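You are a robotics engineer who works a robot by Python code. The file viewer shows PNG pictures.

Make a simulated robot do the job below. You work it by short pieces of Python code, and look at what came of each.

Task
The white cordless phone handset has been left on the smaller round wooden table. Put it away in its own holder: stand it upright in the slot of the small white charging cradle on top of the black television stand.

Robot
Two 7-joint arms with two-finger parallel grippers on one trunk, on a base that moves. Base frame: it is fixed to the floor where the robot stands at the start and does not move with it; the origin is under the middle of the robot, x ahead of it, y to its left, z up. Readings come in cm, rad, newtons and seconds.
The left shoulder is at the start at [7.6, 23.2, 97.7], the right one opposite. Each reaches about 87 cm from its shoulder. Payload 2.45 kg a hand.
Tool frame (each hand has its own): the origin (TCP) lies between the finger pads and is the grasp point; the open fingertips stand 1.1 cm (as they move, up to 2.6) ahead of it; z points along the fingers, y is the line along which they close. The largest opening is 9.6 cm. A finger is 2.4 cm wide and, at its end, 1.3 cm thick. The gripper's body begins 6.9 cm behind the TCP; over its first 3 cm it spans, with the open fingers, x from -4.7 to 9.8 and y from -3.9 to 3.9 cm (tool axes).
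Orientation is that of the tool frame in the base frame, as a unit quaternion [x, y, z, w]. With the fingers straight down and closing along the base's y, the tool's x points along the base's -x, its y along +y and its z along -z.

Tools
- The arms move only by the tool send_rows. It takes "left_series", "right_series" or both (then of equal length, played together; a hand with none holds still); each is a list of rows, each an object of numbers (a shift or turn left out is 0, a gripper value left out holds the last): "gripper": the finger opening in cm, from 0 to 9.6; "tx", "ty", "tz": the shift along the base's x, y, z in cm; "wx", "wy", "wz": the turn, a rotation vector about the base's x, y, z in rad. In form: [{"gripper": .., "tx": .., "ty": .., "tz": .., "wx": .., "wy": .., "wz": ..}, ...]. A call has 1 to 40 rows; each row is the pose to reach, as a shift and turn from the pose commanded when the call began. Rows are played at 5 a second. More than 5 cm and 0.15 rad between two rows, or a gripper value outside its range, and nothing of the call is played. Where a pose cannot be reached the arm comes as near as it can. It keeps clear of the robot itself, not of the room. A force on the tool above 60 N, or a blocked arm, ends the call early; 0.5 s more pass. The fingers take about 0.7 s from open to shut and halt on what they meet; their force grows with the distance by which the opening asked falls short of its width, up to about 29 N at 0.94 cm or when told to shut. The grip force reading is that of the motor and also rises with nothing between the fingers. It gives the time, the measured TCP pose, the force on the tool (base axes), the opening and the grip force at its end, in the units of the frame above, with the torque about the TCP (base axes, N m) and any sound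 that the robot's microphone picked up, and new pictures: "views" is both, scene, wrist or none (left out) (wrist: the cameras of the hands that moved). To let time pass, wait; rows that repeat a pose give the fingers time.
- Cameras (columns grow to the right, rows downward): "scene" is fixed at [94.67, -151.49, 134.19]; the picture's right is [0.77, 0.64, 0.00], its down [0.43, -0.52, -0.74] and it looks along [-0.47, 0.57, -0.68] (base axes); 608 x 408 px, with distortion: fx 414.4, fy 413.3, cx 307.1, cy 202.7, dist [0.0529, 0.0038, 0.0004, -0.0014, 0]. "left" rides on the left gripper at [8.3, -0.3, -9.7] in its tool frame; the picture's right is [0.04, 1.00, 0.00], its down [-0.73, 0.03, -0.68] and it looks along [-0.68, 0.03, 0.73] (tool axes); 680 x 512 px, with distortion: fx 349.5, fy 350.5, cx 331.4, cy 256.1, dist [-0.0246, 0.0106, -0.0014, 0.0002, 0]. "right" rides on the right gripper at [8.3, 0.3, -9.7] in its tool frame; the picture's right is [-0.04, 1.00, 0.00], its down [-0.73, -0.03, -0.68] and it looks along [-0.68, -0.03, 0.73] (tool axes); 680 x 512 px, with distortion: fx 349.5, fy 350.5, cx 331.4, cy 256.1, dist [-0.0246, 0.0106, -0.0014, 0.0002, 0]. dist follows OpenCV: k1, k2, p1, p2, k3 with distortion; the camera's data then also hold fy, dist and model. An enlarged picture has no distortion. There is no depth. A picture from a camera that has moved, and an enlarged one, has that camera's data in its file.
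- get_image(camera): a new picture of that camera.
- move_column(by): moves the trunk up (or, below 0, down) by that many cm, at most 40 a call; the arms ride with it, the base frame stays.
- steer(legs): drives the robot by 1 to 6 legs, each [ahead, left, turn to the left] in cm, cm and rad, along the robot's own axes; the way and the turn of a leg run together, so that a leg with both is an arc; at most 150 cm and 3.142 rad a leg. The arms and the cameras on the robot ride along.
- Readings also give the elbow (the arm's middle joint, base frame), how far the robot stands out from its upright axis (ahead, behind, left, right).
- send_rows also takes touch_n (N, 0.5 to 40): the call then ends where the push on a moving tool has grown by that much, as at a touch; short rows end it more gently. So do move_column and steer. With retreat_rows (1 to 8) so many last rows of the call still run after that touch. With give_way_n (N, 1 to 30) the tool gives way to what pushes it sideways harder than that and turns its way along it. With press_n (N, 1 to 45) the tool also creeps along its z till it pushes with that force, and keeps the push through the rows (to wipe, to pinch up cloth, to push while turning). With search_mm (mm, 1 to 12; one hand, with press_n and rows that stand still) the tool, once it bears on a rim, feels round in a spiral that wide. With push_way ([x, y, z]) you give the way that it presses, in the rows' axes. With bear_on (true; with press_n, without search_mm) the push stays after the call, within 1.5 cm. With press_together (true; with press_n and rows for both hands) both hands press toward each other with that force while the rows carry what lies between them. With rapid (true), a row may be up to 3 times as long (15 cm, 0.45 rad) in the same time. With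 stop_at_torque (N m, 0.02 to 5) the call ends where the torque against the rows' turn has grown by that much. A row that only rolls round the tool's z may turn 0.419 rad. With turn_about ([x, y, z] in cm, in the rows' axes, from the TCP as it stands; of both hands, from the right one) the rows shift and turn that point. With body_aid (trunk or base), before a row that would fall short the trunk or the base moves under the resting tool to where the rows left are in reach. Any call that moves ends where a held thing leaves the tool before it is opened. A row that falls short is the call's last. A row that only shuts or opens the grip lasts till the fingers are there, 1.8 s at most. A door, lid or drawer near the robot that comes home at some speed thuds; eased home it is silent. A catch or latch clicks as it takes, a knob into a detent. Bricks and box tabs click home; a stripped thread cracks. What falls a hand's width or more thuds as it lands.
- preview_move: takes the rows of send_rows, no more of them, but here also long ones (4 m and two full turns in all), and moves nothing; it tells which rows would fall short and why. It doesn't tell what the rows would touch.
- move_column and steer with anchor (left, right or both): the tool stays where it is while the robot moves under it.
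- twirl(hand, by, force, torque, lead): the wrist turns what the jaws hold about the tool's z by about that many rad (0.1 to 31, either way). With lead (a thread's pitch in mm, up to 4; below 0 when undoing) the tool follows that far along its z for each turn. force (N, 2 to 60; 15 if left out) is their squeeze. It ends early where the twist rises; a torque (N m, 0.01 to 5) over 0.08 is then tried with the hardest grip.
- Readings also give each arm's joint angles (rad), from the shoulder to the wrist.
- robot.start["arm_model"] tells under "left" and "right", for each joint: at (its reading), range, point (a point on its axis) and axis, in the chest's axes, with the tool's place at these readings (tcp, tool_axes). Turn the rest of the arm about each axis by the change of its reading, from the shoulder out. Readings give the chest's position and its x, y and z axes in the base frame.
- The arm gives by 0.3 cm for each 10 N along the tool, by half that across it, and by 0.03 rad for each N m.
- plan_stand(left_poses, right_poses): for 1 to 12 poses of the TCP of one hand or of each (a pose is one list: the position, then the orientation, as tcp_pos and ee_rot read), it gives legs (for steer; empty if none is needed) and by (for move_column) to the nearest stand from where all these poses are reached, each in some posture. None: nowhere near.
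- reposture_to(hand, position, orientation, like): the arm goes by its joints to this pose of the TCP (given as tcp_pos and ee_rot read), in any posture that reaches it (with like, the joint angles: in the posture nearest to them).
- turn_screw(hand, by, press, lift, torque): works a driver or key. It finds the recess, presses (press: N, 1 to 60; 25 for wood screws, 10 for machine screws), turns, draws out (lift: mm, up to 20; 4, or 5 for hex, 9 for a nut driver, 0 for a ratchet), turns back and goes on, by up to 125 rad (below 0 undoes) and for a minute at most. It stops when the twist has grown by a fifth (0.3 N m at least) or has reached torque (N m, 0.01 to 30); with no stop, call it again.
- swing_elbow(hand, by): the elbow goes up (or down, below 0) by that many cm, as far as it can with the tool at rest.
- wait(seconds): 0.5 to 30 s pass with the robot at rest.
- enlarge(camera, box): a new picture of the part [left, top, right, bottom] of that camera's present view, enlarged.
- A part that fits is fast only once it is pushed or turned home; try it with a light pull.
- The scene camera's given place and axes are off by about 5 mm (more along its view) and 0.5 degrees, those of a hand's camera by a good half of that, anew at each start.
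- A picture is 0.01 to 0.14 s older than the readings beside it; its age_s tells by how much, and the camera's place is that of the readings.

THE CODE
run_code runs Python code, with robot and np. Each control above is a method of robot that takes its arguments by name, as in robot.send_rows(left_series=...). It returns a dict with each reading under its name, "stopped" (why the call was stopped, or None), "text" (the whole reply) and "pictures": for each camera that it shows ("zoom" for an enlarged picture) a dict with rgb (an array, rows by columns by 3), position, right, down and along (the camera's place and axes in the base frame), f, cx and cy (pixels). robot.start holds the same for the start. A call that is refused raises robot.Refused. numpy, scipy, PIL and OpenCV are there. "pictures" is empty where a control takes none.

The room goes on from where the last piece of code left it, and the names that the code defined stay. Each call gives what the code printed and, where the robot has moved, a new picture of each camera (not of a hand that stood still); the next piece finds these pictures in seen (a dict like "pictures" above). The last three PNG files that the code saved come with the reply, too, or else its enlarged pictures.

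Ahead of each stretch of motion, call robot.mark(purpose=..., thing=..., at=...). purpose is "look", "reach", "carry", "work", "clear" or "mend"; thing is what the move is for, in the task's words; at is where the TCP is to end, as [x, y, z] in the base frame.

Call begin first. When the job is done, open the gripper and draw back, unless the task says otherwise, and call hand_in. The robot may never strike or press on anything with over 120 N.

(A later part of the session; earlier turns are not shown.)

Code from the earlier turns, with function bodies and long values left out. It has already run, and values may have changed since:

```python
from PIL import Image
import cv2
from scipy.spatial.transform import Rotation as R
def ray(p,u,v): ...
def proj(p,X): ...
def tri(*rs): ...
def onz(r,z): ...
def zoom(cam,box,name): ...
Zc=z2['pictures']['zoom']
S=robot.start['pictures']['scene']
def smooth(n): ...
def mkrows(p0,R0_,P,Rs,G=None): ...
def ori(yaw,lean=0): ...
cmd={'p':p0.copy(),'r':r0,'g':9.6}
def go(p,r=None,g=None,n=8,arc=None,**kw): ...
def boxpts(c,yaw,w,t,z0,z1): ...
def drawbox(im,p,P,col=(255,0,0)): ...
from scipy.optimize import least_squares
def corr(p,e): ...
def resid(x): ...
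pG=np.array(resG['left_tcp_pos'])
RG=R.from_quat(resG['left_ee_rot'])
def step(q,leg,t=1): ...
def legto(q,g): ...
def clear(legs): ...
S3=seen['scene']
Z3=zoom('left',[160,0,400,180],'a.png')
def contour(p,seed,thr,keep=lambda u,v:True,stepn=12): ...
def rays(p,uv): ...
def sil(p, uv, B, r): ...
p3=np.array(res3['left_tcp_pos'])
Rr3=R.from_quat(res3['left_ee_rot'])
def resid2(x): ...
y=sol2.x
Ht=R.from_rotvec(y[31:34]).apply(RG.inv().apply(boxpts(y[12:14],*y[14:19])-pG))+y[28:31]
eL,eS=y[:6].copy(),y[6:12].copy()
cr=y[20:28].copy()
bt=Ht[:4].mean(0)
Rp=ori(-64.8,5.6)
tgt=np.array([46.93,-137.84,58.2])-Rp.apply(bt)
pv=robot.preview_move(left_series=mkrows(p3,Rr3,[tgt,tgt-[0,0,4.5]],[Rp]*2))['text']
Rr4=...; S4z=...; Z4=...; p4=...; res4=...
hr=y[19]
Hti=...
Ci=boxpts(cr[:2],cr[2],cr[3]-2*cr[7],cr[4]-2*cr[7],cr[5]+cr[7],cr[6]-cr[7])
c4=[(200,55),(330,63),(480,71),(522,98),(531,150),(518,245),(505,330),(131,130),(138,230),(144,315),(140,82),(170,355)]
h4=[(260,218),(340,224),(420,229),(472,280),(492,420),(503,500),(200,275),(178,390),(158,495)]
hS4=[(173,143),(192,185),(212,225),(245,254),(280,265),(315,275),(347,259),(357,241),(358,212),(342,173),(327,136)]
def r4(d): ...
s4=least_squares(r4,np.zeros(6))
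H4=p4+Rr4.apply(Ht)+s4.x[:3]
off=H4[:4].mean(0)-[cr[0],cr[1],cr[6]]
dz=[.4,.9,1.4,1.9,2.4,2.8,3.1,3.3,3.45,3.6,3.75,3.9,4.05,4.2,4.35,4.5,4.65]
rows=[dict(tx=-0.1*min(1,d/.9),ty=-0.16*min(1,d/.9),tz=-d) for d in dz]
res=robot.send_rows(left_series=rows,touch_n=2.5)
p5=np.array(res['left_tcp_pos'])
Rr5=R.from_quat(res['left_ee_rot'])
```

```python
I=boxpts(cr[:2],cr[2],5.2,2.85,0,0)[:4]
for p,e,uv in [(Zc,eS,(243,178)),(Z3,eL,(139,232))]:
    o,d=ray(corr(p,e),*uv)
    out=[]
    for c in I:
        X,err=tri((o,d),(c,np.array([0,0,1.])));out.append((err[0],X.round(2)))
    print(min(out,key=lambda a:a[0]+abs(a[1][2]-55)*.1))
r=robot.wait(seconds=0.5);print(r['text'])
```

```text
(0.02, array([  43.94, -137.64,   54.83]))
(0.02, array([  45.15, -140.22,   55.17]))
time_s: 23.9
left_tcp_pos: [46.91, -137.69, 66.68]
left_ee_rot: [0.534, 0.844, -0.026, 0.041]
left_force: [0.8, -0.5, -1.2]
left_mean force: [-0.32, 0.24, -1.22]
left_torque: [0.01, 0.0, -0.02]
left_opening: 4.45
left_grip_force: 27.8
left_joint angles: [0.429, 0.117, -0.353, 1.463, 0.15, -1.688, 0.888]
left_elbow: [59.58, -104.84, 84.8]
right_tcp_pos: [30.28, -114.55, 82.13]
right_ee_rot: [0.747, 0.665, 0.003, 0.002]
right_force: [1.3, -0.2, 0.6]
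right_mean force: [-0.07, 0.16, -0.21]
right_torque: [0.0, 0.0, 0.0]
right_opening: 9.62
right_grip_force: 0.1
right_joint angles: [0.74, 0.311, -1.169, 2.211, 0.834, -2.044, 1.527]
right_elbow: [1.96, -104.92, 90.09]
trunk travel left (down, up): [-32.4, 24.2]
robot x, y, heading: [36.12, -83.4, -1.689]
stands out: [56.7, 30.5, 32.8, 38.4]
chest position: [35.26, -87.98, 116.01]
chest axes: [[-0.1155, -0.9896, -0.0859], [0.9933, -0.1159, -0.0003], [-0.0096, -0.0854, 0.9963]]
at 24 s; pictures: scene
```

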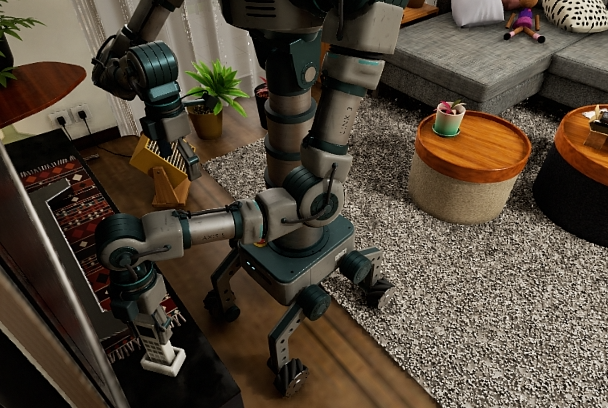

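```python
back=np.array([np.cos(np.radians(115)),np.sin(np.radians(115)),0]);D=back*10+[0,0,6.5]
rows=[dict(tz=-0.08),dict(tz=-0.1,gripper=3.8),dict(tz=-0.1,gripper=4.4),dict(tz=-0.1,gripper=5.0),dict(tz=-0.1,gripper=6.0),dict(tz=-0.1,gripper=7.0),dict(tz=0.0,gripper=7.5)]
for t in smooth(8):
    d=D*t+np.array([0,0,1.0])*4*t*(1-t);rows.append(dict(tx=float(d[0]),ty=float(d[1]),tz=float(d[2]),gripper=float(min(9.6,7.5+2.1*t))))
pv=robot.preview_move(left_series=rows)['text'];print(pv)
if 'every row' in pv:
    robot.mark(purpose='clear',thing='white cordless phone handset',at=(p5+D).round(1).tolist())
    res=robot.send_rows(left_series=rows);print(res['text'])
    Z6=zoom('left',[200,70,460,265],'a.png');S6z=zoom('scene',[90,285,230,385],'b.png');S6t=zoom('scene',[420,80,540,160],'c.png')
```

```text
every row is in reach
time_s: 28.0
left_tcp_pos: [42.59, -128.83, 73.13]
left_ee_rot: [0.534, 0.844, -0.026, 0.041]
left_force: [-1.3, 0.0, 0.2]
left_torque: [0.0, 0.0, -0.02]
left_opening: 9.5
left_grip_force: 0.0
left_joint angles: [0.278, 0.072, -0.429, 1.871, 0.072, -1.962, 1.004]
left_elbow: [58.47, -99.78, 82.66]
right_tcp_pos: [30.26, -114.54, 82.13]
right_ee_rot: [0.747, 0.665, 0.004, 0.003]
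right_force: [-0.8, -0.7, 0.1]
right_torque: [0.02, -0.03, 0.01]
right_opening: 9.62
right_grip_force: 0.0
right_joint angles: [0.74, 0.311, -1.169, 2.21, 0.834, -2.044, 1.527]
right_elbow: [1.96, -104.92, 90.09]
left joints allow a turn about the tool's z of: [4.887, -1.571]
trunk travel left (down, up): [-32.4, 24.2]
robot x, y, heading: [36.12, -83.4, -1.689]
stands out: [48.5, 30.5, 30.9, 38.4]
chest position: [35.23, -87.92, 116.01]
chest axes: [[-0.1154, -0.9896, -0.0855], [0.9933, -0.1159, -0.0001], [-0.0098, -0.0849, 0.9963]]
at 28 s; pictures: scene, left, a.png, b.png, c.png
```

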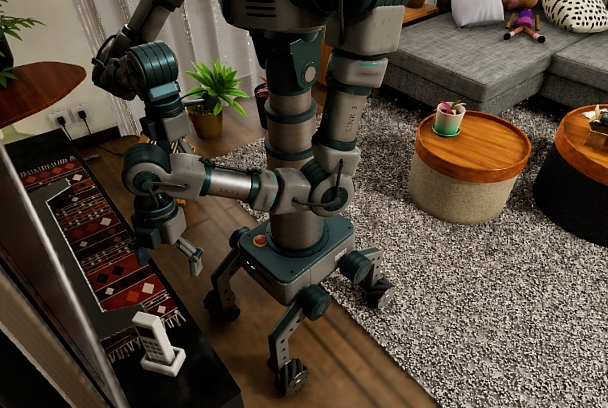

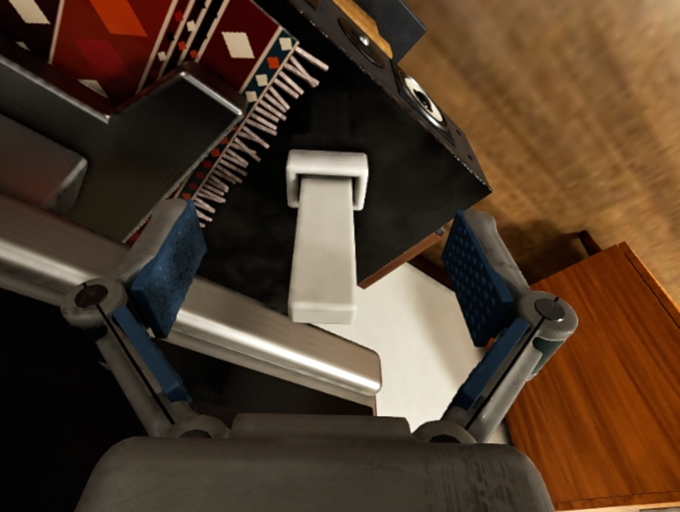

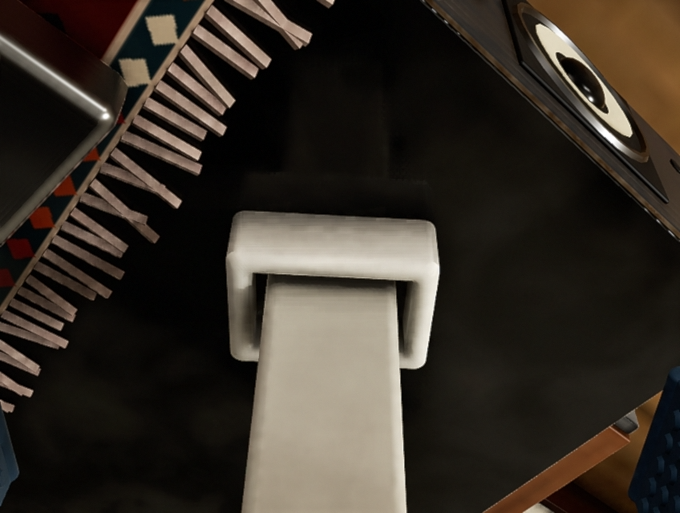

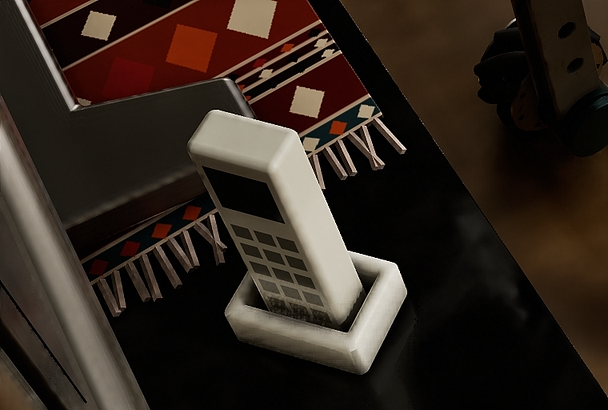

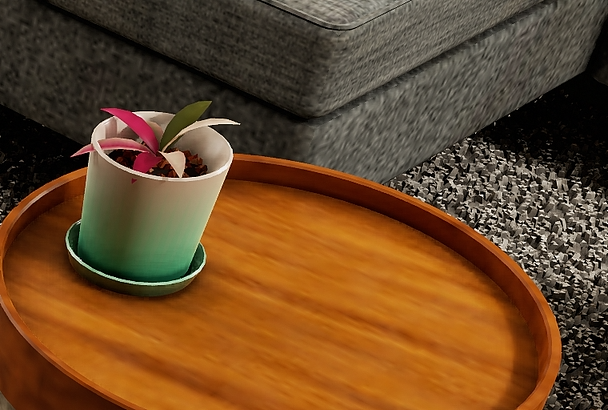

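```python
L6=seen['left']
print('top',tri(ray(corr(S6z,eS),243,137),ray(corr(L6,eL),322,313)))
im=drawbox(S6z['rgb'].copy(),corr(S6z,eS),boxpts(cr[:2],cr[2],4.4,2.2,54.95,70.03),(0,128,255))
drawbox(im,corr(S6z,eS),boxpts(cr[:2],*cr[2:7]));Image.fromarray(im).save('a.png')
Image.fromarray(np.hstack([cv2.resize(p['rgb'][50:220,110:290],None,fx=2.5,fy=2.5) for p in (S,res4['pictures'].get('scene',S3),seen['scene'])])).save('b.png')
```

```text
top (array([  46.867, -137.724,   69.705]), [0.03, 0.03])
at 28 s; pictures: a.png, b.png
```

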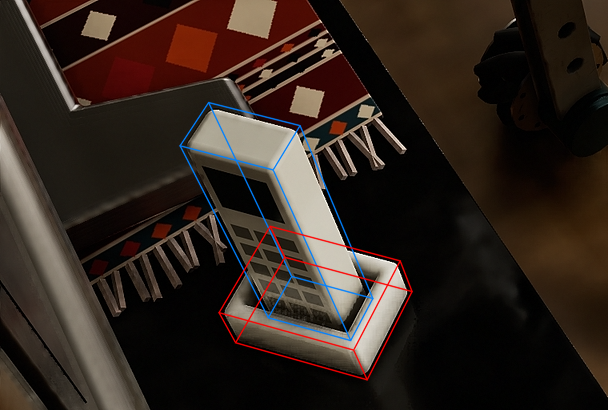

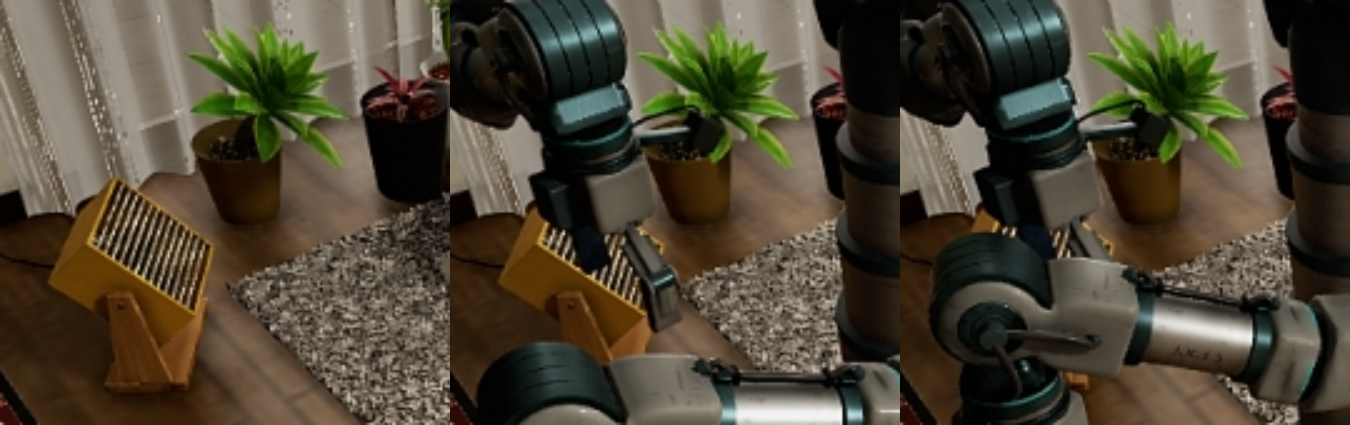

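Request:
hand_in()

```text
Handed in.
```

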